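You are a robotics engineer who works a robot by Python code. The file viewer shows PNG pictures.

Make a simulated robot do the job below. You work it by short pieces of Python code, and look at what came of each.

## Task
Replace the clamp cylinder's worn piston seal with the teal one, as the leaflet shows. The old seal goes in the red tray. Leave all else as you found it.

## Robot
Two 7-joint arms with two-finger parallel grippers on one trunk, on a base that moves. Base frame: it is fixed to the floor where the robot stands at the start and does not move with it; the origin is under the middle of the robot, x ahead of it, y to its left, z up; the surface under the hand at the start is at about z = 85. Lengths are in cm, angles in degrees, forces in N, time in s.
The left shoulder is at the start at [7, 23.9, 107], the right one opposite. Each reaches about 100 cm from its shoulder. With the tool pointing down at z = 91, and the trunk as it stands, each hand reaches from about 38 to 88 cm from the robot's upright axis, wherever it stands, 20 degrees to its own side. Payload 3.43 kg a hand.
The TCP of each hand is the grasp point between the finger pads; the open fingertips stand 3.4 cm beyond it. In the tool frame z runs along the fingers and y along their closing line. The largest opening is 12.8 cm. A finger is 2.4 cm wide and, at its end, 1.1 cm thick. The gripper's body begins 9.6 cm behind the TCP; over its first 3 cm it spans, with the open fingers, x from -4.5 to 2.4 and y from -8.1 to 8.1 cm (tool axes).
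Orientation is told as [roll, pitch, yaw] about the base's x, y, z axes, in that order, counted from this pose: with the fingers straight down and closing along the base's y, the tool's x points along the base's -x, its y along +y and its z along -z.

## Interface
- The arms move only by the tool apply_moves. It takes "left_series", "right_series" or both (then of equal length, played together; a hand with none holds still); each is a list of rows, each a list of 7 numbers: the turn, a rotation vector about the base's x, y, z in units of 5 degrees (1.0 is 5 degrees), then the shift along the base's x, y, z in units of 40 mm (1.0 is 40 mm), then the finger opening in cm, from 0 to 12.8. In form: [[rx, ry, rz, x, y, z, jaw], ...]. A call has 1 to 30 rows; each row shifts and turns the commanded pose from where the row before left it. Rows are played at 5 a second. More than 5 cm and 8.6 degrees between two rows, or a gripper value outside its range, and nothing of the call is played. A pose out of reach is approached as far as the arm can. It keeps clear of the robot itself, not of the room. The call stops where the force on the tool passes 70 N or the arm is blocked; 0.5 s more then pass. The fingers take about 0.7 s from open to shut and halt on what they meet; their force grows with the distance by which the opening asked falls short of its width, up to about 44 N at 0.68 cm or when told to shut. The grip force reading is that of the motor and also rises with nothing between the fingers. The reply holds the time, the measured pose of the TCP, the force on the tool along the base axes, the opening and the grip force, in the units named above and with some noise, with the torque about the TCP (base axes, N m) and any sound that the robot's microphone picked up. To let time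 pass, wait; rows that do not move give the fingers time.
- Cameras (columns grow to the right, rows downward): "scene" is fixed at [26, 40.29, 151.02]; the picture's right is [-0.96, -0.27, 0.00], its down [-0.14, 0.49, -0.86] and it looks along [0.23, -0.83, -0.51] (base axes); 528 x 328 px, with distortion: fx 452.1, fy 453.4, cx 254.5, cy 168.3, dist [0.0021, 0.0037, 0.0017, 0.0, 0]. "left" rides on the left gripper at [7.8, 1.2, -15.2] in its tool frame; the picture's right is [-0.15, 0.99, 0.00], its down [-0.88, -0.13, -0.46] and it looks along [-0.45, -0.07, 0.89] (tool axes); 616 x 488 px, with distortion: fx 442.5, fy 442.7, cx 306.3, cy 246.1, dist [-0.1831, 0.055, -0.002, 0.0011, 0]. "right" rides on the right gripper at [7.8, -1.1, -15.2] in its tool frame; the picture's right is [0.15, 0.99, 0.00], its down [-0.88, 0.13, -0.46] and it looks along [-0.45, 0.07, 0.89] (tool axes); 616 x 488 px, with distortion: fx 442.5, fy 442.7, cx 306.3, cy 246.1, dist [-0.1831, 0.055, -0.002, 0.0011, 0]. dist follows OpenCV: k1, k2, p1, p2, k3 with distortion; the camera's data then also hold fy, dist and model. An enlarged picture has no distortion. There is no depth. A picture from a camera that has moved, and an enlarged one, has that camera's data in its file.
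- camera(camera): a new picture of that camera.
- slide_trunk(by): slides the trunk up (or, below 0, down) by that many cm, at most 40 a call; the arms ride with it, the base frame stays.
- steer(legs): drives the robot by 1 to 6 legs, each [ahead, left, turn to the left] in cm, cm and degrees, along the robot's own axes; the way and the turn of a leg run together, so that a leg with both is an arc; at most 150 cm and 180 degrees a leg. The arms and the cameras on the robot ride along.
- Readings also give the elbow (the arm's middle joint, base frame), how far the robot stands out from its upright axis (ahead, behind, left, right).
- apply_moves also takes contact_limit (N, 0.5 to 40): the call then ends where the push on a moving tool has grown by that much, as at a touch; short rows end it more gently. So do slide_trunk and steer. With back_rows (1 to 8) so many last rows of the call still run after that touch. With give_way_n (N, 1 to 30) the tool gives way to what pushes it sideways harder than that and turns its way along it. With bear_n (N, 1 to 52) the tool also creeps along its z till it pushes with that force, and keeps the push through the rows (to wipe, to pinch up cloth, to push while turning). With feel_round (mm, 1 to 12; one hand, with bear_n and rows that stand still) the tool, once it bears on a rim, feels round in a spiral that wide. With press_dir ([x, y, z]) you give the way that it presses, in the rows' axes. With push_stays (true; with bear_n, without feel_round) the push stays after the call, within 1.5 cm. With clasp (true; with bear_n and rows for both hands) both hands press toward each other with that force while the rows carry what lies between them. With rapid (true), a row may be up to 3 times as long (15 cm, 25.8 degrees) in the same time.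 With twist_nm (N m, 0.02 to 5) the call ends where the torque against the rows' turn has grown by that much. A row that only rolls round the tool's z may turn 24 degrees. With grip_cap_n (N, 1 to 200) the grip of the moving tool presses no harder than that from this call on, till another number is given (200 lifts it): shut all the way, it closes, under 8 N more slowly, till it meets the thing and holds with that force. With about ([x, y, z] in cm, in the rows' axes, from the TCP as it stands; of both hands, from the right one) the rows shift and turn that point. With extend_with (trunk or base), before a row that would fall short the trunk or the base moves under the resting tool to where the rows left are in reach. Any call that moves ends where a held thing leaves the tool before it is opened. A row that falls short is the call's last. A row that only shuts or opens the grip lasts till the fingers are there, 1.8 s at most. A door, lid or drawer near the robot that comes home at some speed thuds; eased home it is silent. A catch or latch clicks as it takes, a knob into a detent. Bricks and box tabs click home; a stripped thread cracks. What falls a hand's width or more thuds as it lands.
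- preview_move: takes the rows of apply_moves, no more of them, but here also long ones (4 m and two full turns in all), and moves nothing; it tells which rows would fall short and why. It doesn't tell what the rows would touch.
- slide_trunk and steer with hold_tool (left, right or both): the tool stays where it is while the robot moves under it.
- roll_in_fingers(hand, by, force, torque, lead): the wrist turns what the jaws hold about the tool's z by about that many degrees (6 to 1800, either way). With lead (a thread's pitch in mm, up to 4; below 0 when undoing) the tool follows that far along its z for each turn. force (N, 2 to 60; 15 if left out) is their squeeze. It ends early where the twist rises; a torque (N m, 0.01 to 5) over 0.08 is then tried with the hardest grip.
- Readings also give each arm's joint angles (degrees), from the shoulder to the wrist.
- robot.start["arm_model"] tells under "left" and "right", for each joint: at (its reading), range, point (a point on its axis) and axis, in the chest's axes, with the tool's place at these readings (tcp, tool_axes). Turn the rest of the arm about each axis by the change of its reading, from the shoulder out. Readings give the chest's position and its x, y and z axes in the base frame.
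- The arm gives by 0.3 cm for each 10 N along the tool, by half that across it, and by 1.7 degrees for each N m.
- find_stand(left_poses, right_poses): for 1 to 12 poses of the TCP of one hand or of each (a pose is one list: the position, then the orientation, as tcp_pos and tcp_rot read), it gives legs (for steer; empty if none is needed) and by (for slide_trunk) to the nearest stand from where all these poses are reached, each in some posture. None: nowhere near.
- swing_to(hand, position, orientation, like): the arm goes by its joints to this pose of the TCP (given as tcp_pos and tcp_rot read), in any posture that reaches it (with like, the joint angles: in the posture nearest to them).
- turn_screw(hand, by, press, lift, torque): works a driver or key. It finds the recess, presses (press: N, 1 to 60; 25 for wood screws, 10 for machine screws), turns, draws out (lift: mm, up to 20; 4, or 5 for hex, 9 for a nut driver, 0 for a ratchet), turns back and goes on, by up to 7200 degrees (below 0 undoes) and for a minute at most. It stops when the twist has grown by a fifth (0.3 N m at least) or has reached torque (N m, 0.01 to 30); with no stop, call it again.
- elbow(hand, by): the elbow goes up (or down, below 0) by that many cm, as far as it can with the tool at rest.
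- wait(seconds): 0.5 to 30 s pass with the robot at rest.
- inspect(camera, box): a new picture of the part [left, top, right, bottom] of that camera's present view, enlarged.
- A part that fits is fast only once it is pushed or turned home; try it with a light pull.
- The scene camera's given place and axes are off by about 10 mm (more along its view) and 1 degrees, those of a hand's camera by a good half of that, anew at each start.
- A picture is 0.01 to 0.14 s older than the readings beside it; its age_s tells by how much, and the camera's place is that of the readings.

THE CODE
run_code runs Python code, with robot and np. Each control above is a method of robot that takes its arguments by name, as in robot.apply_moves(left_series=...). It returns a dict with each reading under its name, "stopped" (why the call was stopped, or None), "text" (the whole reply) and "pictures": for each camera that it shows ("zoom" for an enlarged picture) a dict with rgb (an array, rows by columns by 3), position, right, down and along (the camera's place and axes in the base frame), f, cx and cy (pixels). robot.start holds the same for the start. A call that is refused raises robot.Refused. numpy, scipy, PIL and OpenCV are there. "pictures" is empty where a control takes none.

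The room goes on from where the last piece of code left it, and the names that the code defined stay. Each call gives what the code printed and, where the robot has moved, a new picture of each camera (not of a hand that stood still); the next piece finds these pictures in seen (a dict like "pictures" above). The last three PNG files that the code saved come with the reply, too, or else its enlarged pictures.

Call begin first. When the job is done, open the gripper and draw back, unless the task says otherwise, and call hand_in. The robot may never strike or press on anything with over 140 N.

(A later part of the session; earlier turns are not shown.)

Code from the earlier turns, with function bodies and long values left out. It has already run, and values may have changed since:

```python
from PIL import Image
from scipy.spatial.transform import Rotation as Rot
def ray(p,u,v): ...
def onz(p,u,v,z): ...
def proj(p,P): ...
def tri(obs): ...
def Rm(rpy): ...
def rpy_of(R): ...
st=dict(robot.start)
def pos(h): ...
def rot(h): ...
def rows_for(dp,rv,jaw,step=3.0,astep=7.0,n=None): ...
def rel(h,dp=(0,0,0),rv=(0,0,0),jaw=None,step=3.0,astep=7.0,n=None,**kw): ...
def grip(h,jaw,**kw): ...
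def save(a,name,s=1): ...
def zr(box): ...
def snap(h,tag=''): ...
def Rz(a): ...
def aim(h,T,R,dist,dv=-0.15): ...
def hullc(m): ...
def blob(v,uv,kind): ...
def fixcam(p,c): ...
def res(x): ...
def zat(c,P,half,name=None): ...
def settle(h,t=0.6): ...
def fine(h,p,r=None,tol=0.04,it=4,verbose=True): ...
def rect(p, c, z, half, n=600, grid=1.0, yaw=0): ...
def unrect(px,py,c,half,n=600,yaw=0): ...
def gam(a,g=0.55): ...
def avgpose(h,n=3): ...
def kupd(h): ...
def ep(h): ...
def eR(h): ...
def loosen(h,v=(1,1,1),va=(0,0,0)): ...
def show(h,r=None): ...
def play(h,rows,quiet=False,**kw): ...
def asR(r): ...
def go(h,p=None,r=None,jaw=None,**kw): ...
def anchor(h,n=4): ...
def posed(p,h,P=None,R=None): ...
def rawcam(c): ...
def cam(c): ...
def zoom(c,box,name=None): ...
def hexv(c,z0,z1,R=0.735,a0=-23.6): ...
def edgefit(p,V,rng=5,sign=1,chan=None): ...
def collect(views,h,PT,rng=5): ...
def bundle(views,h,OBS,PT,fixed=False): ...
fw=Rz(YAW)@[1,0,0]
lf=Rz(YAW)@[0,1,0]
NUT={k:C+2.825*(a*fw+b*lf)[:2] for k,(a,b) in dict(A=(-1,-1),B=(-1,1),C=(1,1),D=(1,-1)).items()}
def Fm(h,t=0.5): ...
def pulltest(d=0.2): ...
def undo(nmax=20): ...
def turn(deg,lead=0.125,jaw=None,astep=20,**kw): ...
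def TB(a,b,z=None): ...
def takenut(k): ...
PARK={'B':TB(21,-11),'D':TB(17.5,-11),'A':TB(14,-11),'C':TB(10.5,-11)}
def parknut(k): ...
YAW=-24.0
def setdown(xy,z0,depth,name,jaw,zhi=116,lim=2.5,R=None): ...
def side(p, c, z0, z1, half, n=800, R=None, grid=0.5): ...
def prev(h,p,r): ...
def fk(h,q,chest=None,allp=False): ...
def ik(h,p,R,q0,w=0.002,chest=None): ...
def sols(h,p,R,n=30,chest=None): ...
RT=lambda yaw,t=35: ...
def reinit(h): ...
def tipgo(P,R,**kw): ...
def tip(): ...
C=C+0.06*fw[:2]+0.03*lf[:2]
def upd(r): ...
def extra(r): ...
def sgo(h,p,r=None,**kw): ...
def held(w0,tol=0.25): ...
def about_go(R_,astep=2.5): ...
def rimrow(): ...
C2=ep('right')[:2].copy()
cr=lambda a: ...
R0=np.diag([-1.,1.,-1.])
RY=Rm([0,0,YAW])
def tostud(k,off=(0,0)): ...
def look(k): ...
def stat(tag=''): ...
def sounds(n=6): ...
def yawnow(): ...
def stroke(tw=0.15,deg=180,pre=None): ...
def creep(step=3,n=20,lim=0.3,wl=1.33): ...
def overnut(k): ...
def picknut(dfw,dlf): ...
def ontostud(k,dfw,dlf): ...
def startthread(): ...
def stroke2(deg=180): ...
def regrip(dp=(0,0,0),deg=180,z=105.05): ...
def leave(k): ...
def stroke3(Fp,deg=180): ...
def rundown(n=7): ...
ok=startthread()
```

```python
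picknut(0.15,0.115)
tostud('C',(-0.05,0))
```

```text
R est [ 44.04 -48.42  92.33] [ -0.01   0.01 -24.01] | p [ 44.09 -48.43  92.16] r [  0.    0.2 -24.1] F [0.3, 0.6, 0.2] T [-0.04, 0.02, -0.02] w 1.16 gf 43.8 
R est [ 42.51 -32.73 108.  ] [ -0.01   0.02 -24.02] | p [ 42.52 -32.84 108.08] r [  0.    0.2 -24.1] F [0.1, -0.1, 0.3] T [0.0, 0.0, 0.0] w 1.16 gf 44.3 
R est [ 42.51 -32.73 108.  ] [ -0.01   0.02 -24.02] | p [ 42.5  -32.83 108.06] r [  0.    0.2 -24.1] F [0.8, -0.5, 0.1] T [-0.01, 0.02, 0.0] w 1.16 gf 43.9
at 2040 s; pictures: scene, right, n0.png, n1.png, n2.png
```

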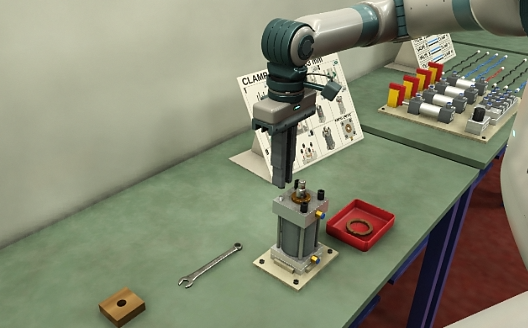

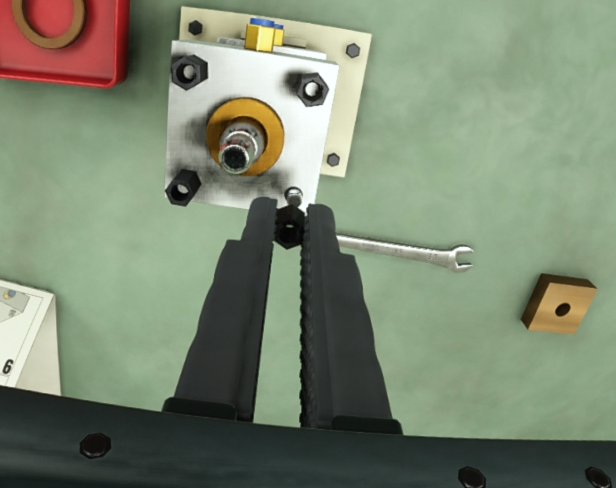

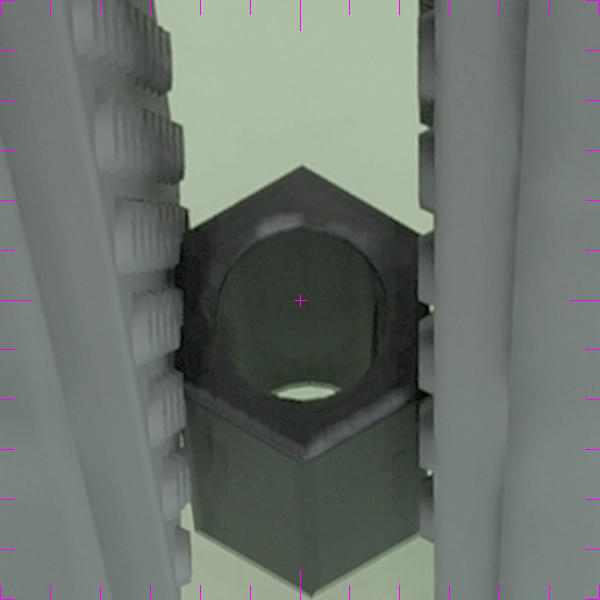

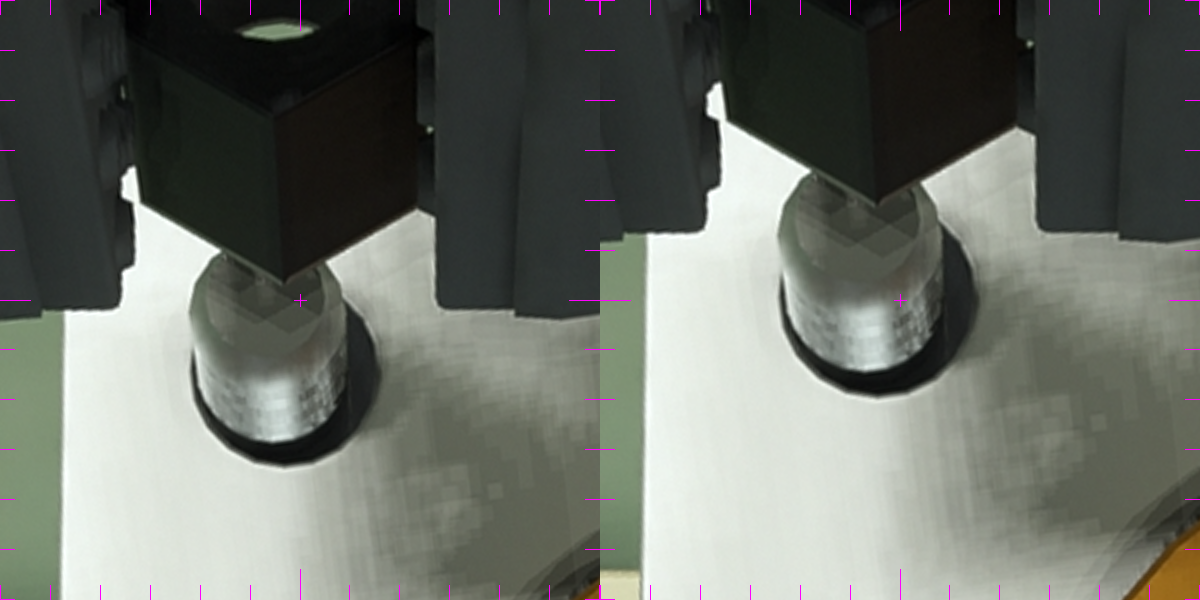

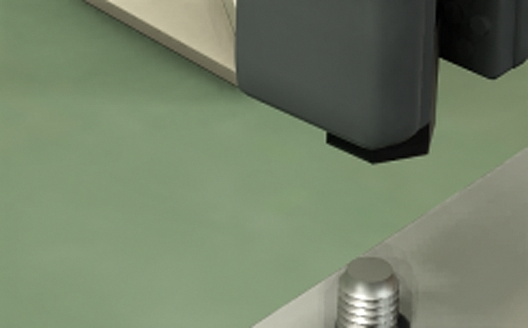

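```python
ontostud('C',0.04,0.17)
if pos('right')[2]>105.72:
    r=play('right',[[0,0,0,0,0,0,0]]*3,bear_n=4,feel_round=2.5)
    stat('felt');look('C')
```

```text
R est [ 42.62 -32.6  106.41] [ -0.01   0.02 -24.02] | p [ 42.71 -32.64 106.49] r [  0.    0.2 -24.1] F [-0.2, -1.0, -0.4] T [0.01, -0.02, 0.05] w 1.16 gf 43.6 
R est [ 42.63 -32.59 106.1 ] [ -0.01   0.02 -24.02] | p [ 42.72 -32.42 106.1 ] r [  0.    0.2 -24.1] F [-0.8, 0.3, 0.1] T [0.0, 0.02, 0.02] w 1.16 gf 43.6 STOP:stopped in row 8 (right hand): the force on the tool changed by as much as was asked; the commanded pose now l
(array([-0.2,  0.3, -0.9]), array([ 0.04,  0.  , -0.02])) [49.3, 63.8, -66.7, 130.2, 68.1, -90.2, 86.8]
R est [ 42.63 -32.59 106.1 ] [ -0.01   0.02 -24.02] | p [ 42.85 -32.52 105.93] r [  0.    0.2 -24.1] F [0.2, -0.1, -0.4] T [0.01, -0.01, 0.0] w 1.16 gf 43.9 
  >> the right tool went since the first touch: [-0.22, -0.02, -0.42] | stopped in row 3 (right hand): it sank and bears again, or is held from two sides; the commanded pose is now the measured one
R est [ 42.58 -32.66 105.41] [ -0.04   0.05 -24.04] | p [ 42.53 -32.68 105.45] r [ -0.4   0.4 -24.3] F [-3.1, -1.4, 1.4] T [0.03, -0.06, 0.02] w 1.16 gf 43.5 STOP:stopped in row 3 (right hand): it sank and bears again, or is held from two sides; the commanded pose is now t
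felt est [ 42.58 -32.66 105.41] yaw -24 p [ 42.52 -32.69 105.45] F [-2.4 -0.6 -0.6] T [ 0.02  0.   -0.03] w 1.16 j4 130.0 
R est [ 42.58 -32.66 105.41] [ -0.04   0.05 -24.04] | p [ 42.52 -32.69 105.45] r [ -0.3   0.3 -24.2] F [-3.0, 0.1, 0.9] T [0.01, -0.01, 0.02] w 1.16 gf 43.6
at 2056 s; pictures: scene, right, n0.png, n1.png, n2.png
```

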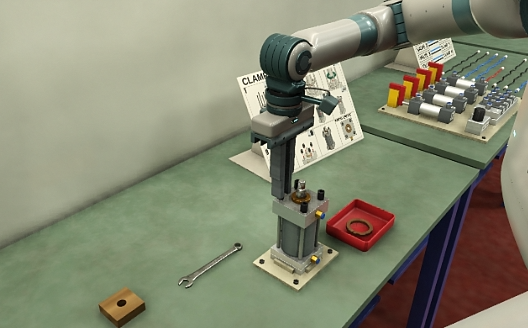

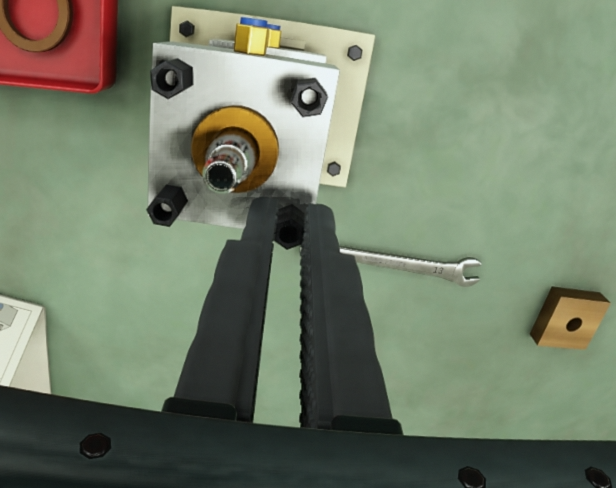

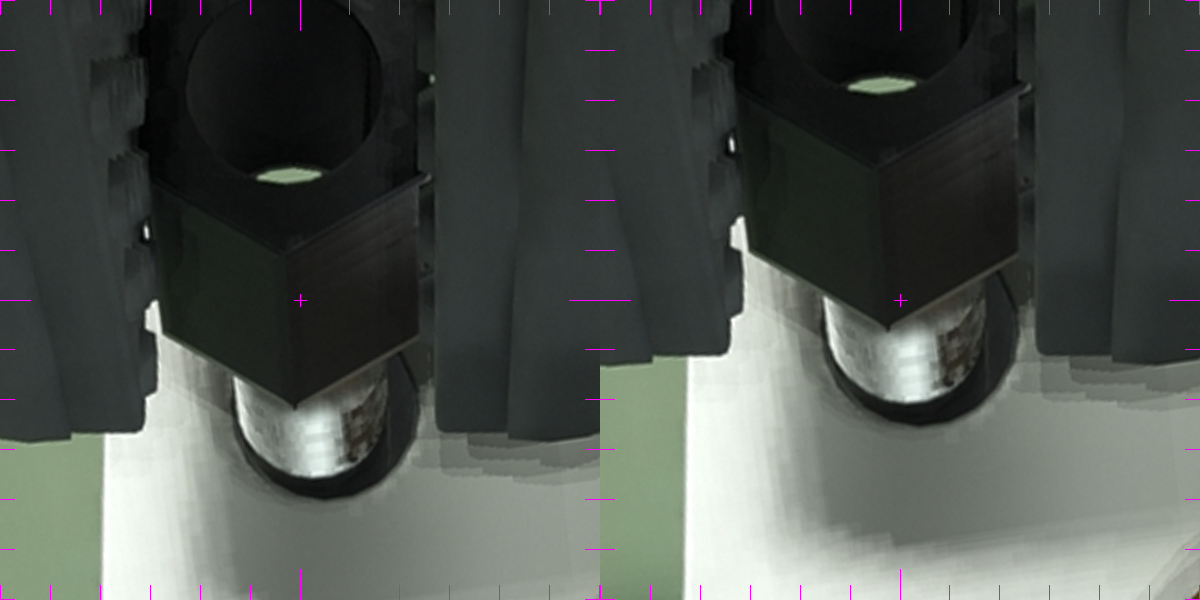

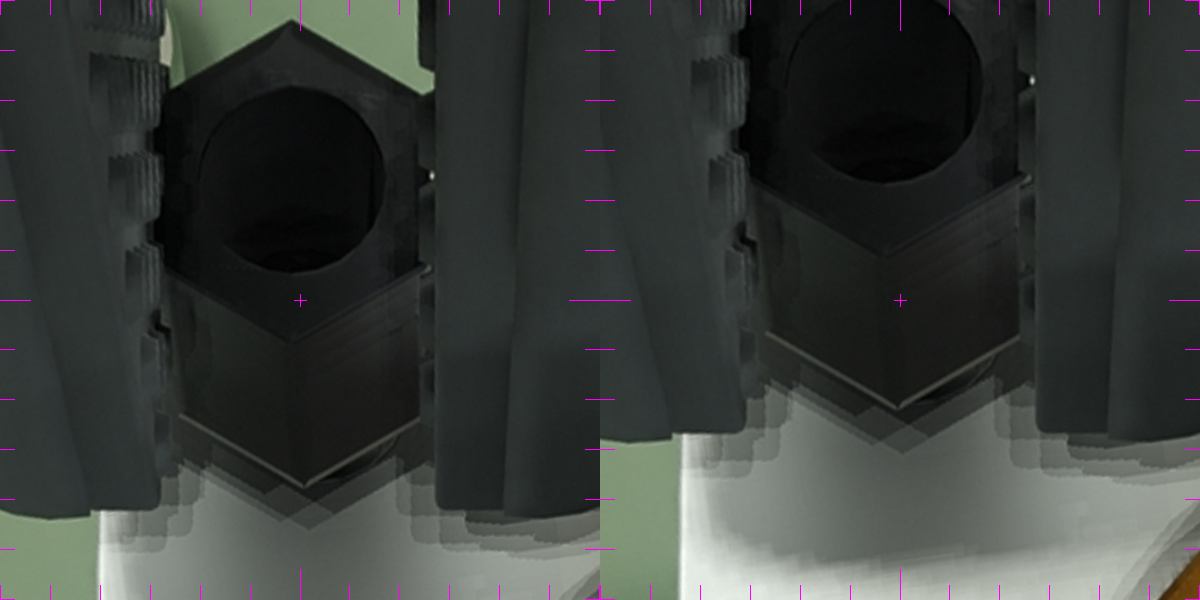

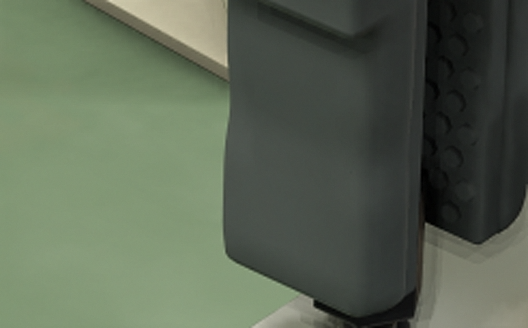

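```python
rel('right',(-0.04,0,0),quiet=True)
ok=startthread();print(ok)
if ok: rundown(7)
zat('scene',[*NUT['C'],101.0],18,'n2.png')
```

```text
press est [ 42.54 -32.66 105.31] yaw -24 p [ 42.53 -32.68 105.45] F [-2.1 -1.1  2.7] T [0.01 0.01 0.03] w 1.16 j4 130.0 
back est [ 42.48 -32.66 105.37] yaw 156 p [ 42.37 -32.69 105.55] F [-4.2 -1.7  2.5] T [0.   0.04 0.  ] w 1.16 j4 130.6 
None
fwd est [ 42.5  -32.61 105.35] yaw -24 p [ 42.61 -32.51 105.56] F [ 3.5 -4.   1.5] T [-0.03 -0.07  0.04] w 1.16 j4 130.4 
pull est [ 42.5  -32.61 105.63] yaw -24 p [ 42.61 -32.52 105.56] F [ 4.2 -3.  -2.6] T [-0.04 -0.11  0.01] w 1.16 j4 130.4 
down est [ 42.52 -32.58 105.39] yaw -24 p [ 42.64 -32.52 105.55] F [ 1.8 -4.6  2.7] T [-0.05 -0.05  0.02] w 1.16 j4 130.2 
False
at 2067 s; pictures: scene, n2.png
```

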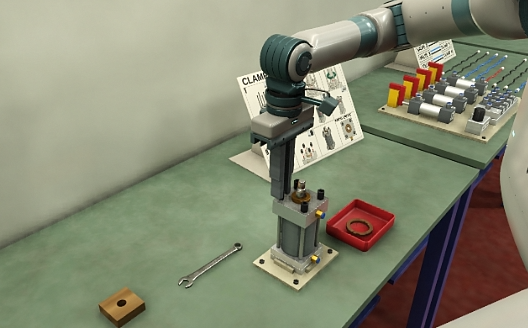

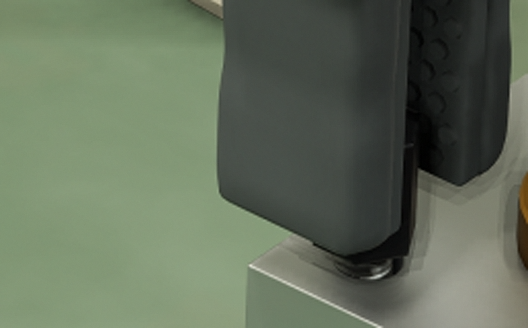

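```python
rel('right',(0,0,0.42),quiet=True);F,T=stat('pull')
rel('right',(0,0,-0.36),quiet=True);stat('down')
if F[2]<-4.5: rundown(7)
zat('scene',[*NUT['C'],101.0],18,'n2.png')
```

```text
pull est [ 42.52 -32.58 105.81] yaw -24 p [ 42.56 -32.49 105.58] F [ 2.5 -3.1 -6.8] T [-0.05 -0.23  0.03] w 1.16 j4 130.6 
down est [ 42.52 -32.58 105.45] yaw -24 p [ 42.64 -32.52 105.55] F [ 2.1 -4.3  0.8] T [-0.05 -0.06 -0.01] w 1.16 j4 130.2 
w 1.21 turned -180 est [ 42.58 -32.56 105.41] p [ 42.62 -32.55 105.41] F0 [ 0.9 -0.4 -0.5] F [-3.2 -0.9  0. ] T [-0.07 -0.05  0.  ] w 1.21 
w 1.19 turned -180 est [ 42.6  -32.59 105.33] p [ 42.63 -32.68 105.21] F0 [2.3 0.4 0.5] F [2.3 1.4 2.3] T [0.08 0.   0.  ] w 1.19 
w 1.2 turned -180 est [ 42.58 -32.58 105.21] p [ 42.54 -32.59 105.16] F0 [ 0.2 -0.3  1.3] F [2.5 0.7 2.6] T [0.04 0.02 0.03] w 1.2 
w 1.2 turned -180 est [ 42.56 -32.59 105.11] p [ 42.6  -32.59 104.92] F0 [-1.  -0.4  0.8] F [-0.7  2.1 -1. ] T [ 0.   -0.01 -0.01] w 1.2 
w 1.21 turned -180 est [ 42.59 -32.59 105.13] p [ 42.64 -32.6  105.12] F0 [ 0.  -0.3  0.4] F [-0.7  1.5  3. ] T [-0.02 -0.02 -0.05] w 1.21 
w 1.21 turned -180 est [ 42.58 -32.58 105.12] p [ 42.69 -32.61 105.04] F0 [-1.7 -1.3 -0.4] F [ 4.2 -2.5  5.3] T [-0.04 -0.04  0.01] w 1.21 
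w 1.21 turned -180 est [ 42.59 -32.61 105.05] p [ 42.6  -32.67 104.94] F0 [-2.4 -0.7  0.6] F [ 2.9 -1.3  2.2] T [-0.01 -0.03  0.05] w 1.21
at 2125 s; pictures: scene, right, n2.png
```

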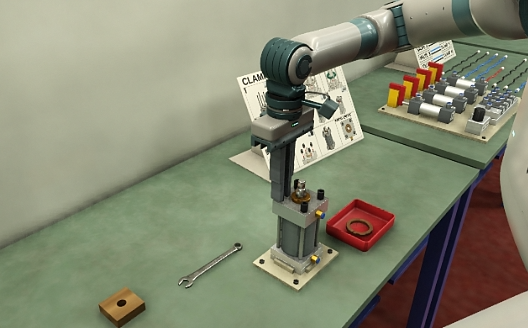

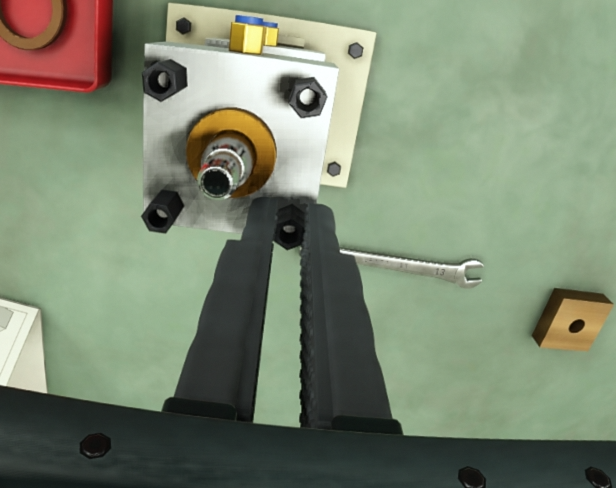

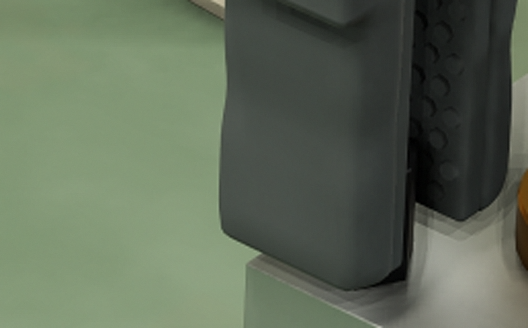

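```python
regrip()
creep(step=7,n=34,lim=0.4,wl=1.30)
```

```text
regrip est [ 42.56 -32.6  105.08] yaw 156 p [ 42.3  -32.52 104.94] F [-0.5  0.7  2.9] T [-0.01  0.03  0.01] w 1.21 j4 130.1 
cmd 149.1 meas 149.4 F [-3.5  1.3  2.3] T [-0.06  0.01  0.07] w 1.21
cmd 142.1 meas 142.2 F [-1.4  0.8  3.8] T [-0.04  0.18  0.05] w 1.21
cmd 135.2 meas 135.5 F [-0.5  1.6  5.2] T [0.   0.01 0.09] w 1.21
cmd 128.2 meas 128.1 F [0.  1.1 3.4] T [-0.03 -0.01  0.08] w 1.21
cmd 121.2 meas 121.2 F [-0.3  1.8  2.3] T [0.04 0.01 0.11] w 1.21
cmd 114.2 meas 114.0 F [-0.4  1.1  2.4] T [0.05 0.02 0.09] w 1.22
cmd 107.2 meas 107.1 F [1.1 1.2 3. ] T [0.11 0.1  0.09] w 1.22
cmd 100.3 meas 100.0 F [-0.2 -0.3  3.3] T [-0.1   0.01  0.12] w 1.22
cmd 93.3 meas 93.1 F [-0.8  0.3  3.3] T [ 0.   -0.07  0.12] w 1.22
cmd 86.3 meas 86.1 F [2.5 0.9 0.2] T [-0.01 -0.13  0.15] w 1.22
cmd 79.3 meas 79.2 F [ 3.5 -1.   0.2] T [0.06 0.03 0.14] w 1.22
cmd 72.3 meas 72.1 F [ 3.8 -0.7  2.4] T [ 0.   -0.06  0.14] w 1.24
cmd 65.3 meas 65.1 F [ 2.6 -0.5  2.7] T [ 0.08 -0.01  0.18] w 1.24
cmd 58.3 meas 58.3 F [ 2.1 -0.5  1.8] T [-0.05 -0.04  0.15] w 1.24
cmd 51.3 meas 51.2 F [3.2 0.1 2.1] T [-0.08 -0.04  0.26] w 1.24
cmd 44.3 meas 44.1 F [ 4.1 -2.7  2.2] T [ 0.03 -0.04  0.14] w 1.29
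cmd 37.3 meas 37.2 F [ 3.4 -3.2  1.9] T [ 0.   -0.02  0.2 ] w 1.32
at 2151 s; pictures: scene, right
```

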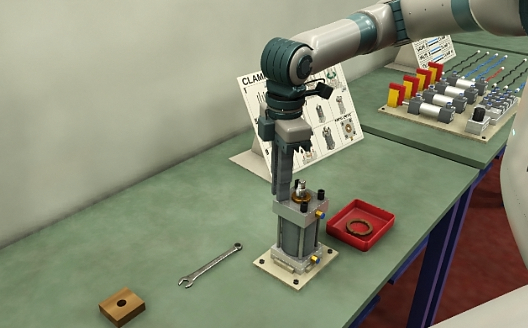

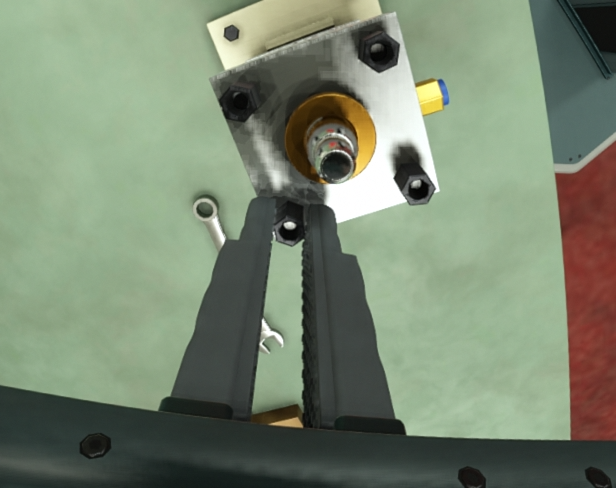

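```python
leave('C')
def survey(name):
    sgo('right',[*(np.array(C2)+5*fw[:2]),113],RY,jaw=9,quiet=True);anchor('right',2)
    p=zat('right',[*C2,102],105)
    ims={k:gam(rect(p,NUT[k],102.65,1.2,n=400,grid=0.2,yaw=YAW)) for k in 'ABCD'}
    Image.fromarray(np.vstack([np.hstack([ims['C'],ims['D']]),np.hstack([ims['B'],ims['A']])])).save(name)
    return p
p=survey('n1.png')
zat('scene',[*C,101.5],34,'n2.png')
```

```text
R est [ 42.53 -32.7  108.17] [  0.03   0.11 -24.14] | p [ 42.49 -32.65 108.1 ] r [  0.1   0.3 -24.3] F [0.9, 0.5, 0.0] T [-0.03, -0.02, -0.01] w 2.34 gf 0.1 
R est [ 43.38 -36.2  112.96] [ -0.04   0.07 -24.09] | p [ 43.3  -36.13 112.88] r [ -0.1   0.3 -24.2] F [0.0, 0.5, -0.2] T [0.01, 0.02, -0.02] w 9.06 gf 0.1
at 2161 s; pictures: scene, right, n0.png, n1.png, n2.png
```

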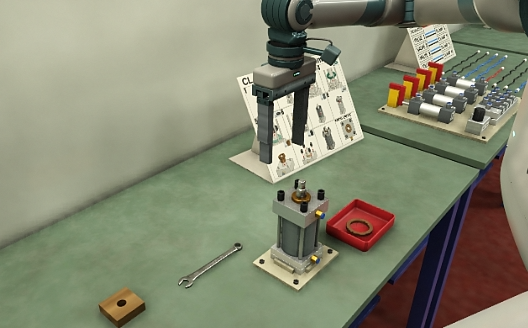

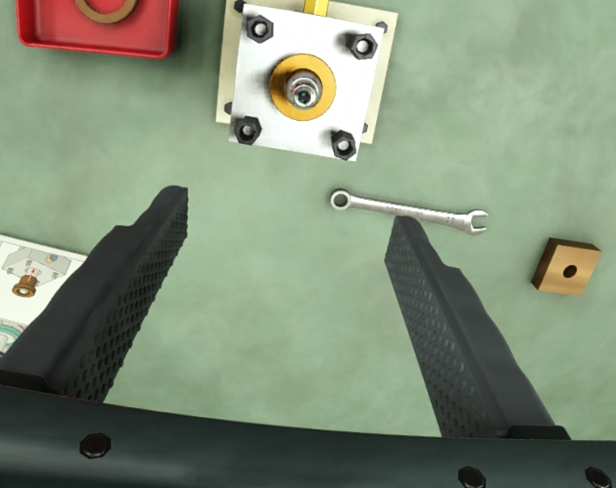

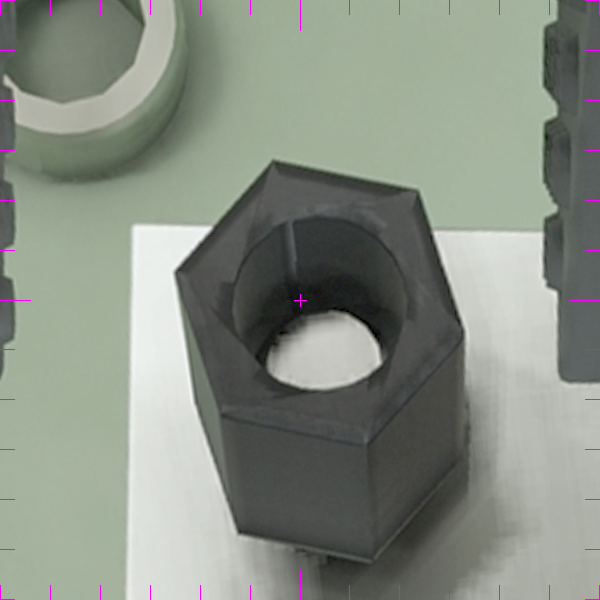

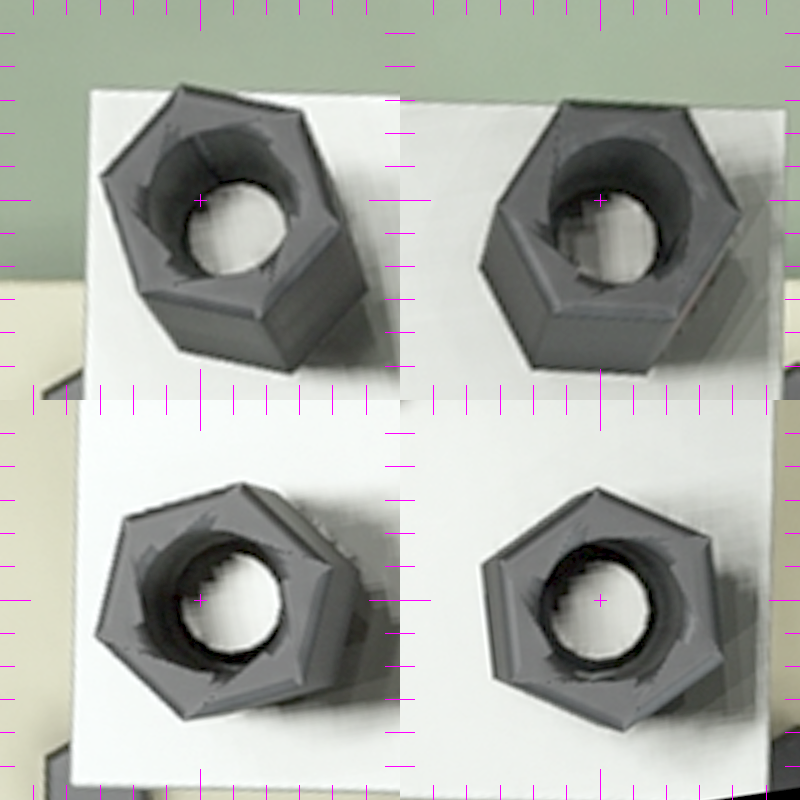

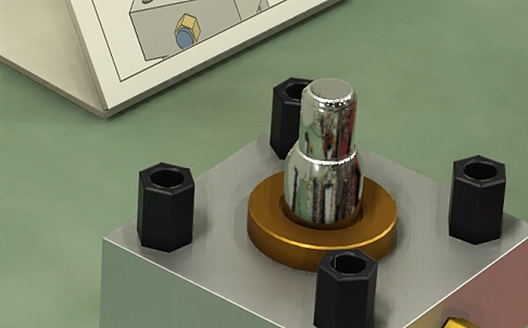

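```python
ANG={'B':22.2,'D':3.0,'A':43.0,'C':54.3}
def retight(k):
    R=Rm([0,0,ANG[k]])
    sgo('right',[*ep('right')[:2],112],quiet=True)
    sgo('right',[*NUT[k],112],R,jaw=2.4,quiet=True)
    sgo('right',[*NUT[k],107.2],R,quiet=True,step=1.5);anchor('right',2)
    r=go('right',[*NUT[k],105.05],R,quiet=True,step=0.3,contact_limit=4);assert not r['stopped']
    grip('right',0,quiet=True);F,T=stat('grip')
    if np.hypot(F[0],F[1])>3:
        grip('right',2.0,quiet=True);rel('right',np.clip(0.016*np.array([F[0],F[1],0]),-0.15,0.15),quiet=True);grip('right',0,quiet=True);stat('regrip')
    creep(step=2.5,n=16,lim=0.5,wl=1.30)
    grip('right',2.3,quiet=True)
    rel('right',(0,0,3.2),step=1,quiet=True)
retight('B');retight('D')
p=survey('n1.png')
```

```text
R est [ 37.44 -30.38 107.19] [ 0.02 -0.   22.15] | p [ 37.55 -30.3  107.16] r [ 0.1  0.  22. ] F [0.8, 0.4, 0.3] T [-0.03, 0.03, -0.02] w 2.46 gf 0.0 
grip est [ 37.41 -30.39 105.07] yaw 22 p [ 37.43 -30.31 105.18] F [ 0.9 -2.8  0.1] T [-0.04 -0.03  0.06] w 1.21 j4 138.5 
cmd 19.7 meas 20.2 F [ 0.4 -1.8  2.8] T [-0.07 -0.06  0.16] w 1.21
cmd 17.2 meas 17.3 F [0.5 3.2 0.3] T [-0.01  0.02  0.12] w 1.19
cmd 14.7 meas 15.1 F [-0.1  2.3  2.2] T [-0.06 -0.01  0.18] w 1.2
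cmd 12.2 meas 12.5 F [-0.8  1.2  2.7] T [-0.01  0.01  0.19] w 1.24
cmd 9.7 meas 10.4 F [-0.9  1.6 -0.1] T [ 0.02 -0.01  0.36] w 1.25
cmd 7.2 meas 7.9 F [-0.1  2.3 -0.2] T [0.03 0.05 0.33] w 1.28
cmd 4.7 meas 5.2 F [ 0.9 -1.1  0. ] T [-0.03 -0.06  0.26] w 1.28
cmd 2.2 meas 2.7 F [ 1.9 -3.   0.6] T [-0.08 -0.05  0.26] w 1.31
R est [ 40.24 -37.87 107.18] [ 0.03 -0.    2.97] | p [ 40.23 -37.91 107.1 ] r [0.2 0.  2.9] F [-0.5, -0.3, -0.2] T [-0.01, 0.02, 0.04] w 2.37 gf 0.1 
grip est [ 40.25 -37.88 105.05] yaw 3 p [ 40.33 -37.86 105.  ] F [ 0.  -0.1 -0.5] T [ 0.06  0.02 -0.03] w 1.22 j4 130.8 
cmd 0.5 meas 1.1 F [-2.4 -0.7  0.5] T [0.08 0.   0.21] w 1.23
cmd -2.0 meas -1.1 F [ 0.4 -0.6  0. ] T [-0.02 -0.04  0.4 ] w 1.24
cmd -4.5 meas -3.9 F [-0.2  1.9  2. ] T [ 0.01 -0.05  0.39] w 1.24
cmd -7.0 meas -6.2 F [2. 3. 0.] T [ 0.08 -0.08  0.36] w 1.26
cmd -9.5 meas -9.0 F [0.1 0.5 3.2] T [ 0.06 -0.06  0.26] w 1.31
R est [ 43.37 -36.18 113.  ] [ -0.     0.02 -24.  ] | p [ 43.4  -36.13 113.17] r [  0.1   0.  -23.9] F [0.1, 0.5, 0.3] T [-0.02, 0.01, -0.03] w 8.95 gf 0.0
at 2200 s; pictures: scene, n1.png
```

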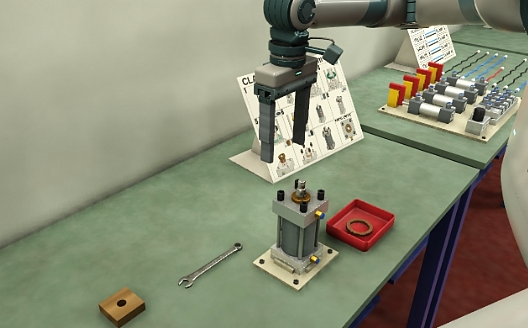

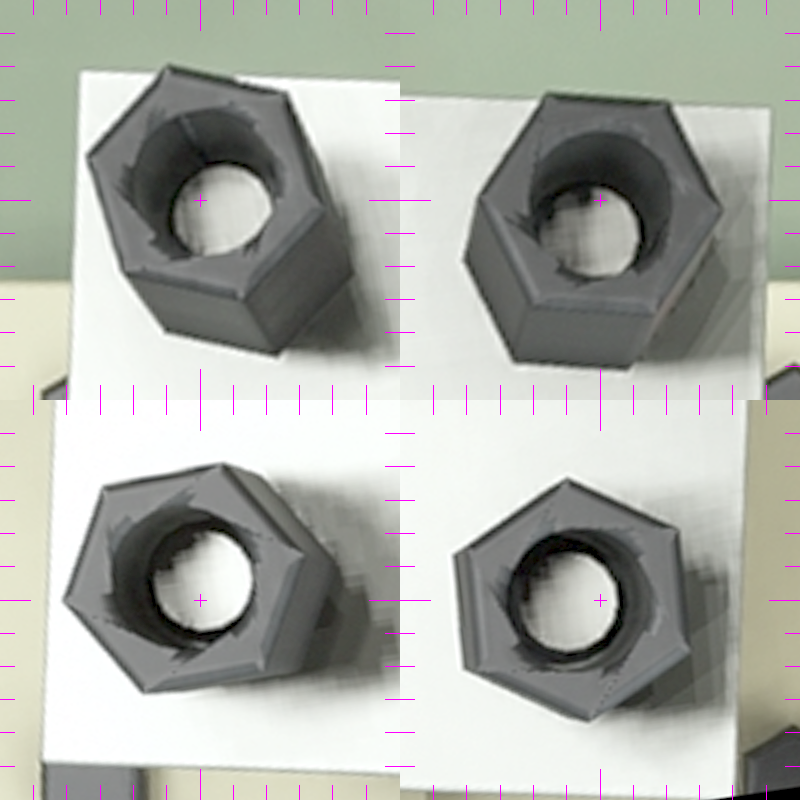

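```python
ANG['A']=42.0;ANG['C']=53.3
retight('A');retight('C')
p=survey('n1.png')
```

```text
R est [ 35.08 -35.54 107.24] [ 0.04  0.01 41.98] | p [ 35.02 -35.58 107.37] r [ 0.3  0.  42. ] F [0.1, -1.0, -0.1] T [0.02, 0.04, 0.03] w 2.45 gf 0.1 
grip est [ 35.09 -35.56 105.05] yaw 42 p [ 35.11 -35.47 105.04] F [-2.8  2.2 -0.7] T [ 0.   -0.06  0.04] w 1.22 j4 139.3 
regrip est [ 35.06 -35.54 105.05] yaw 42 p [ 34.96 -35.64 105.05] F [-1.1  3.5  0.6] T [ 0.02 -0.02 -0.04] w 1.23 j4 139.6 
cmd 39.5 meas 39.8 F [-2.7  1.1  0. ] T [ 0.04 -0.04  0.17] w 1.23
cmd 37.0 meas 37.4 F [-2.4  1.3  0.6] T [0.13 0.06 0.18] w 1.24
cmd 34.5 meas 34.7 F [-0.3  4.   0.3] T [-0.02  0.02  0.18] w 1.25
cmd 32.0 meas 32.5 F [-3.1  2.4  0.1] T [-0.05  0.06  0.21] w 1.22
cmd 29.5 meas 30.1 F [-3.5  1.5  0.2] T [-0.03 -0.02  0.21] w 1.22
cmd 27.0 meas 27.3 F [-3.3  2.1 -0.3] T [0.04 0.04 0.19] w 1.27
cmd 24.5 meas 25.0 F [-3.8  2.1  0.5] T [-0.05  0.03  0.22] w 1.28
cmd 22.0 meas 22.6 F [-4.   2.6 -0.5] T [ 0.01 -0.03  0.2 ] w 1.28
cmd 19.6 meas 19.7 F [-3.4  1.3 -0.4] T [-0.04  0.13  0.16] w 1.32
R est [ 42.58 -32.75 107.21] [ 0.01 -0.06 53.31] | p [ 42.71 -32.75 107.24] r [ 0.1 -0.3 53.3] F [0.3, -0.5, 1.0] T [0.01, 0.01, 0.02] w 2.43 gf 0.0 
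grip est [ 42.57 -32.73 105.06] yaw 53 p [ 42.6  -32.72 105.11] F [-2.   0.4  2.9] T [0.01 0.01 0.04] w 1.19 j4 129.6 
cmd 50.8 meas 51.1 F [-1.6  1.6  0.2] T [0.07 0.03 0.14] w 1.2
cmd 48.3 meas 48.8 F [-0.6 -2.1  0.1] T [-0.01  0.01  0.16] w 1.2
cmd 45.8 meas 46.1 F [ 0.4 -0.1 -0.3] T [-0.03 -0.1   0.19] w 1.23
cmd 43.3 meas 43.6 F [ 0.   1.3 -0.7] T [-0.06 -0.02  0.15] w 1.23
cmd 40.8 meas 41.3 F [-0.8  2.3 -0.2] T [-0.05  0.05  0.16] w 1.24
cmd 38.3 meas 38.6 F [-0.3  2.5 -0.1] T [ 0.03 -0.03  0.17] w 1.27
cmd 35.8 meas 36.2 F [-0.7  2.3  1.4] T [-0.07  0.01  0.2 ] w 1.28
cmd 33.4 meas 33.8 F [-1.1  2.3 -0.8] T [ 0.02 -0.03  0.2 ] w 1.29
cmd 30.9 meas 31.0 F [-0.5  2.4  0.3] T [0.   0.01 0.2 ] w 1.29
cmd 28.4 meas 28.7 F [-0.5  1.3  0.4] T [ 0.01 -0.05  0.15] w 1.3
cmd 25.9 meas 26.2 F [-2.2  1.4 -0.8] T [-0.02 -0.03  0.2 ] w 1.32
R est [ 43.36 -36.19 112.99] [ -0.04   0.05 -23.99] | p [ 43.19 -36.18 113.04] r [ -0.2  -0.1 -24. ] F [-0.1, -0.3, -0.1] T [0.01, -0.05, -0.03] w 8.98 gf 0.1
at 2252 s; pictures: scene, n1.png
```

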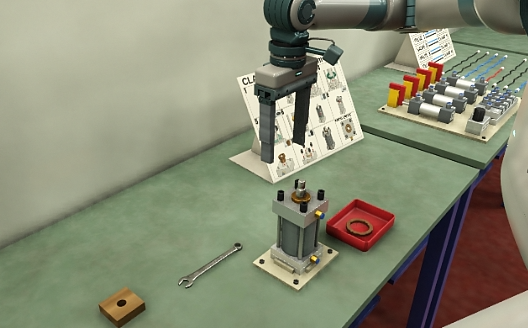

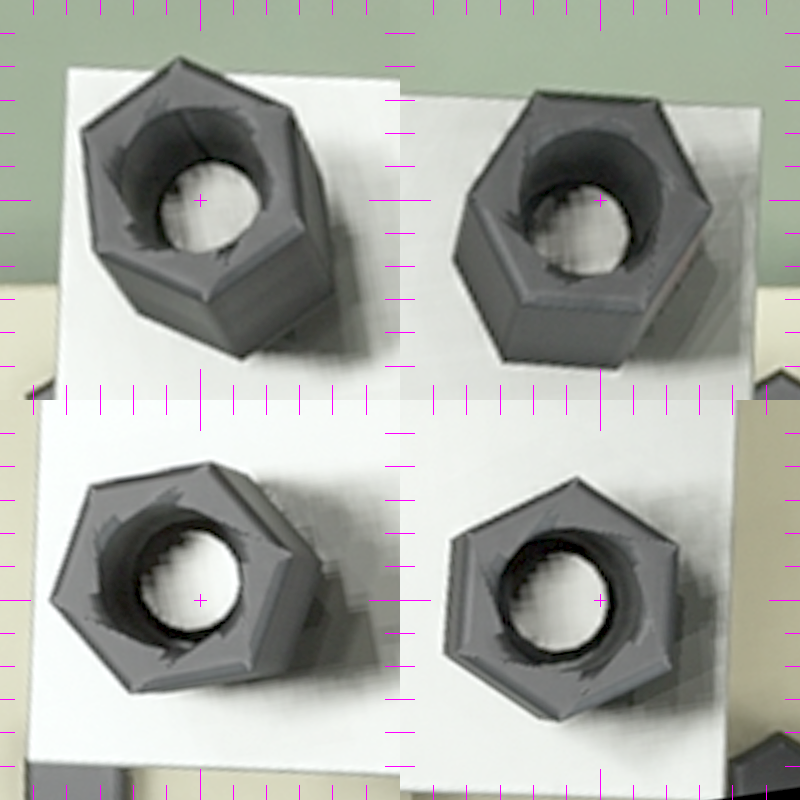

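```python
def tohard(k,a,rounds=6):
    R=Rm([0,0,a])
    sgo('right',[*ep('right')[:2],112],quiet=True)
    q=NUT[k]+0.05*fw[:2]+0.1*lf[:2]
    sgo('right',[*q,112],R,jaw=2.4,quiet=True)
    sgo('right',[*q,107.2],R,quiet=True,step=1.5);anchor('right',2)
    r=go('right',[*q,105.0],R,quiet=True,step=0.3,contact_limit=4);assert not r['stopped']
    done=False
    for j in range(rounds):
        grip('right',0,quiet=True);F,T=stat('grip');w0=st['right_grip_width'];out=[]
        for i in range(24):
            turn(-1.5,lead=0);F,T=Fm('right',0.5);w=st['right_grip_width'];out.append('%.0f:%.2f/%.2f'%(yawnow(),T[2],w));sounds(2)
            if T[2]>0.31: done=True
            if w>1.27 or (done and w>1.255): break
        print(' '.join(out))
        grip('right',2.2,quiet=True)
        if done: break
        rel('right',np.clip(0.01*np.array([F[0],F[1],0]),-0.05,0.05),quiet=True)
        turn(7,lead=0)
    rel('right',(0,0,3.2),step=1,quiet=True)
    return done
print(tohard('A',31.3))
print(tohard('C',42.0))
p=survey('n1.png')
```

```text
R est [ 35.16 -35.46 107.19] [ 0.02 -0.03 31.26] | p [ 35.29 -35.45 107.16] r [ 0.1  0.  31.3] F [-0.2, 0.0, 0.0] T [-0.02, 0.01, -0.03] w 2.36 gf 0.0 
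grip est [ 35.19 -35.48 105.  ] yaw 31 p [ 35.21 -35.41 105.08] F [-2.8  1.1  0. ] T [ 0.01 -0.01  0.01] w 1.2 j4 139.1 
30:0.19/1.20 28:0.16/1.21 27:0.20/1.21 25:0.21/1.21 24:0.17/1.21 22:0.17/1.21 21:0.23/1.21 19:0.19/1.21 18:0.24/1.22 16:0.24/1.22 15:0.20/1.26 13:0.20/1.26 12:0.19/1.27 10:0.21/1.27 9:0.21/1.26 7:0.22/1.26 6:0.18/1.27 4:0.22/1.27 3:0.20/1.30
grip est [ 35.22 -35.44 105.01] yaw 10 p [ 35.4  -35.38 104.99] F [-0.2  1.3 -0.1] T [0.08 0.   0.19] w 1.22 j4 139.2 
8:0.23/1.23 7:0.22/1.24 5:0.23/1.24 4:0.18/1.25 2:0.20/1.26 1:0.19/1.26 -1:0.26/1.26 -2:0.22/1.27 -4:0.22/1.27 -5:0.22/1.30
grip est [ 35.23 -35.44 105.  ] yaw 2 p [ 35.23 -35.37 105.04] F [-1.   0.3  0.1] T [0.06 0.   0.15] w 1.22 j4 139.5 
0:0.22/1.22 -1:0.23/1.23 -3:0.24/1.28
grip est [ 35.23 -35.43 104.99] yaw 4 p [ 35.4  -35.46 104.93] F [-1.1  1.2  0.1] T [-0.01 -0.01  0.08] w 1.21 j4 139.2 
3:0.16/1.22 1:0.17/1.22 -0:0.22/1.22 -2:0.25/1.22 -3:0.25/1.20 -5:0.24/1.20 -6:0.34/1.21 -8:0.35/1.27
True
R est [ 42.65 -32.6  107.2 ] [ 0.03 -0.04 42.  ] | p [ 42.62 -32.43 107.23] r [ 0.  -0.4 42. ] F [0.9, 0.2, -1.0] T [0.01, 0.04, -0.02] w 2.33 gf 0.1 
grip est [ 42.64 -32.65 104.99] yaw 42 p [ 42.62 -32.68 104.97] F [ 2.7 -1.7  1. ] T [-0.03  0.    0.05] w 1.22 j4 129.9 
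41:0.14/1.22 39:0.19/1.23 38:0.15/1.23 36:0.19/1.23 35:0.15/1.22 33:0.21/1.22 32:0.20/1.22 30:0.26/1.24 29:0.23/1.24 27:0.20/1.24 26:0.23/1.25 24:0.21/1.25 23:0.21/1.25 21:0.22/1.26 20:0.24/1.26 18:0.22/1.27 17:0.16/1.27 15:0.23/1.26 14:0.22/1.26 12:0.30/1.27 11:0.28/1.31
grip est [ 42.66 -32.66 104.99] yaw 18 p [ 42.7  -32.7  105.04] F [ 1.4 -1.9  0.4] T [ 0.   -0.05  0.17] w 1.25 j4 129.5 
16:0.36/1.26
True
R est [ 43.4  -36.19 112.99] [ -0.02   0.06 -24.  ] | p [ 43.46 -36.17 113.02] r [ -0.2   0.4 -24. ] F [0.1, 0.4, -0.6] T [0.02, 0.0, 0.01] w 9.05 gf 0.1
at 2366 s; pictures: scene, right, n1.png
```

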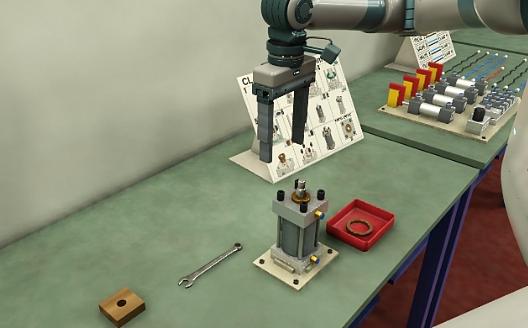

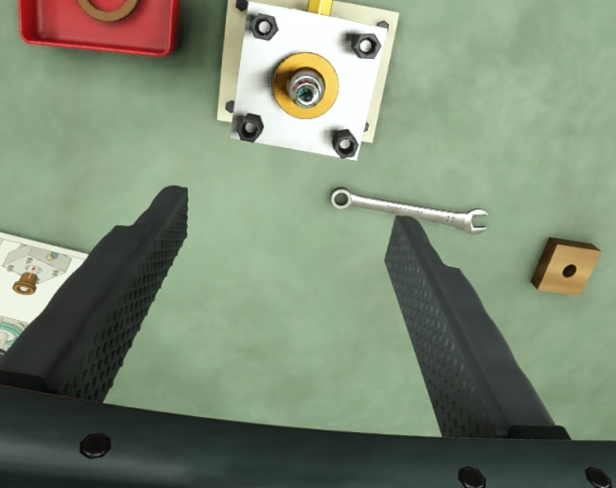

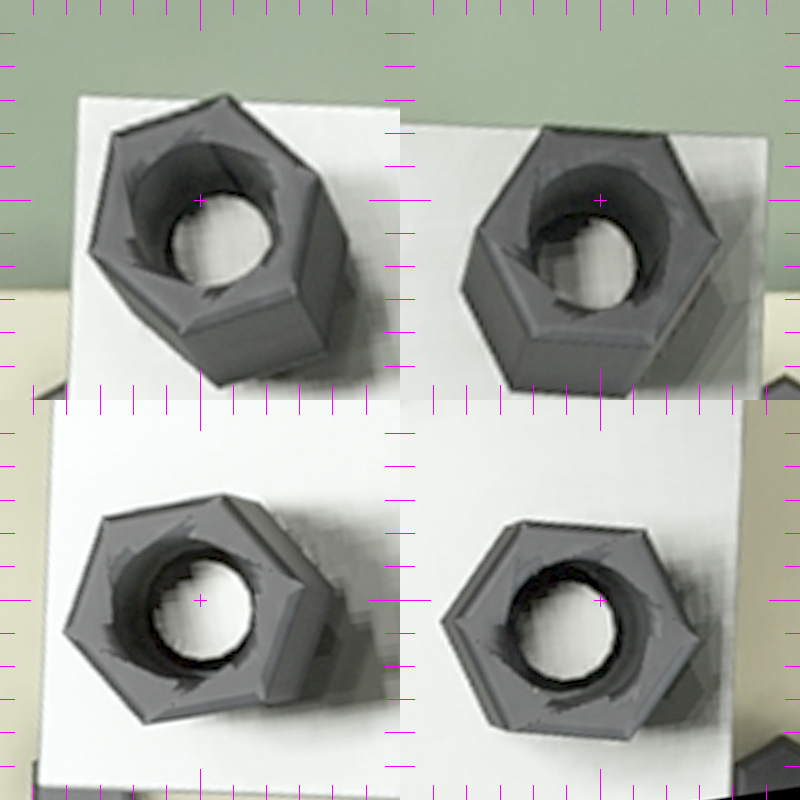

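```python
Rside=Rz(66)@Rot.from_euler('y',-45,degrees=True).as_matrix()@R0
print(Rside[:,2],Rside[:,0])
P1=np.array([*C2,113])-13*lf
P2=np.array([*C2,99.5])-12*lf
sgo('right',P1,RY,jaw=12.5,quiet=True)
print(prev('right',P1,Rside))
q,e=ik('right',P2,Rside,np.array(st['right_joint angles']));print(np.round(q),e)
print(np.round(fk('right',q,allp=True)[2],1))
```

```text
[ 0.29  0.65 -0.71] [-0.29 -0.65 -0.71]
True
[  8.  93. -64. 109. -19.  26.  58.] 0.004776874048220972
[[  7.1 -16.1 144.3]
 [  7.1 -23.7 144.3]
 [  7.  -36.6 145. ]
 [  8.7 -66.7 143.8]
 [ 14.9 -66.8 134.5]
 [ 27.1 -60.3 116.2]
 [ 28.7 -56.8 112.3]]
at 2368 s; pictures: scene, right
```

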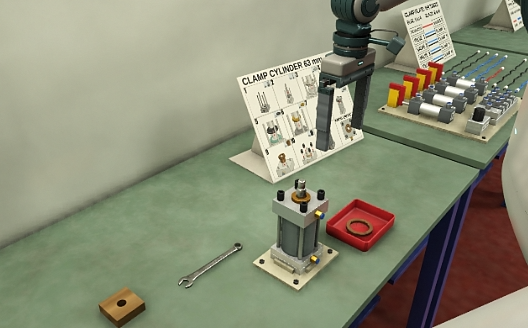

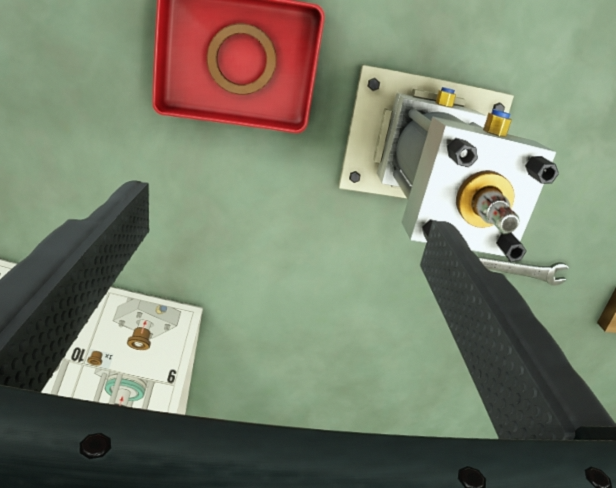

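```python
sgo('right',P1,Rside,quiet=True,astep=4);show('right');print(st['right_joint angles'])
assert prev('right',P2,Rside)
r=go('right',P2,Rside,step=1.0,contact_limit=6);assert not r['stopped']
settle('right')
zat('right',[*NUT['D'],101.3],52,'n0.png')
zat('right',[*NUT['A'],101.3],52,'n1.png')
zat('right',[*C2,100],130,'n2.png')
```

```text
R est [ 33.51 -45.99 113.01] [ -0.   -45.04  65.98] | p [ 33.69 -46.04 113.06] r [  0.  -45.2  65.9] F [-0.7, -0.5, 0.8] T [-0.02, -0.02, 0.03] w 12.55 gf 0.1 
[58.6, 107.3, -93.2, 120.6, 138.2, -39.5, -90.9]
R est [ 33.89 -45.09  99.5 ] [  0. -45.  66.] | p [ 33.94 -45.19  99.51] r [  0.1 -45.2  65.9] F [0.1, 0.3, 0.3] T [0.01, -0.01, 0.03] w 12.55 gf 0.2 
R est [ 33.89 -45.09  99.5 ] [  0. -45.  66.] | p [ 33.94 -45.18  99.5 ] r [  0.  -45.2  65.9] F [0.1, 0.3, -0.3] T [-0.01, -0.01, -0.01] w 12.55 gf 0.1
at 2380 s; pictures: scene, right, n0.png, n1.png, n2.png
```

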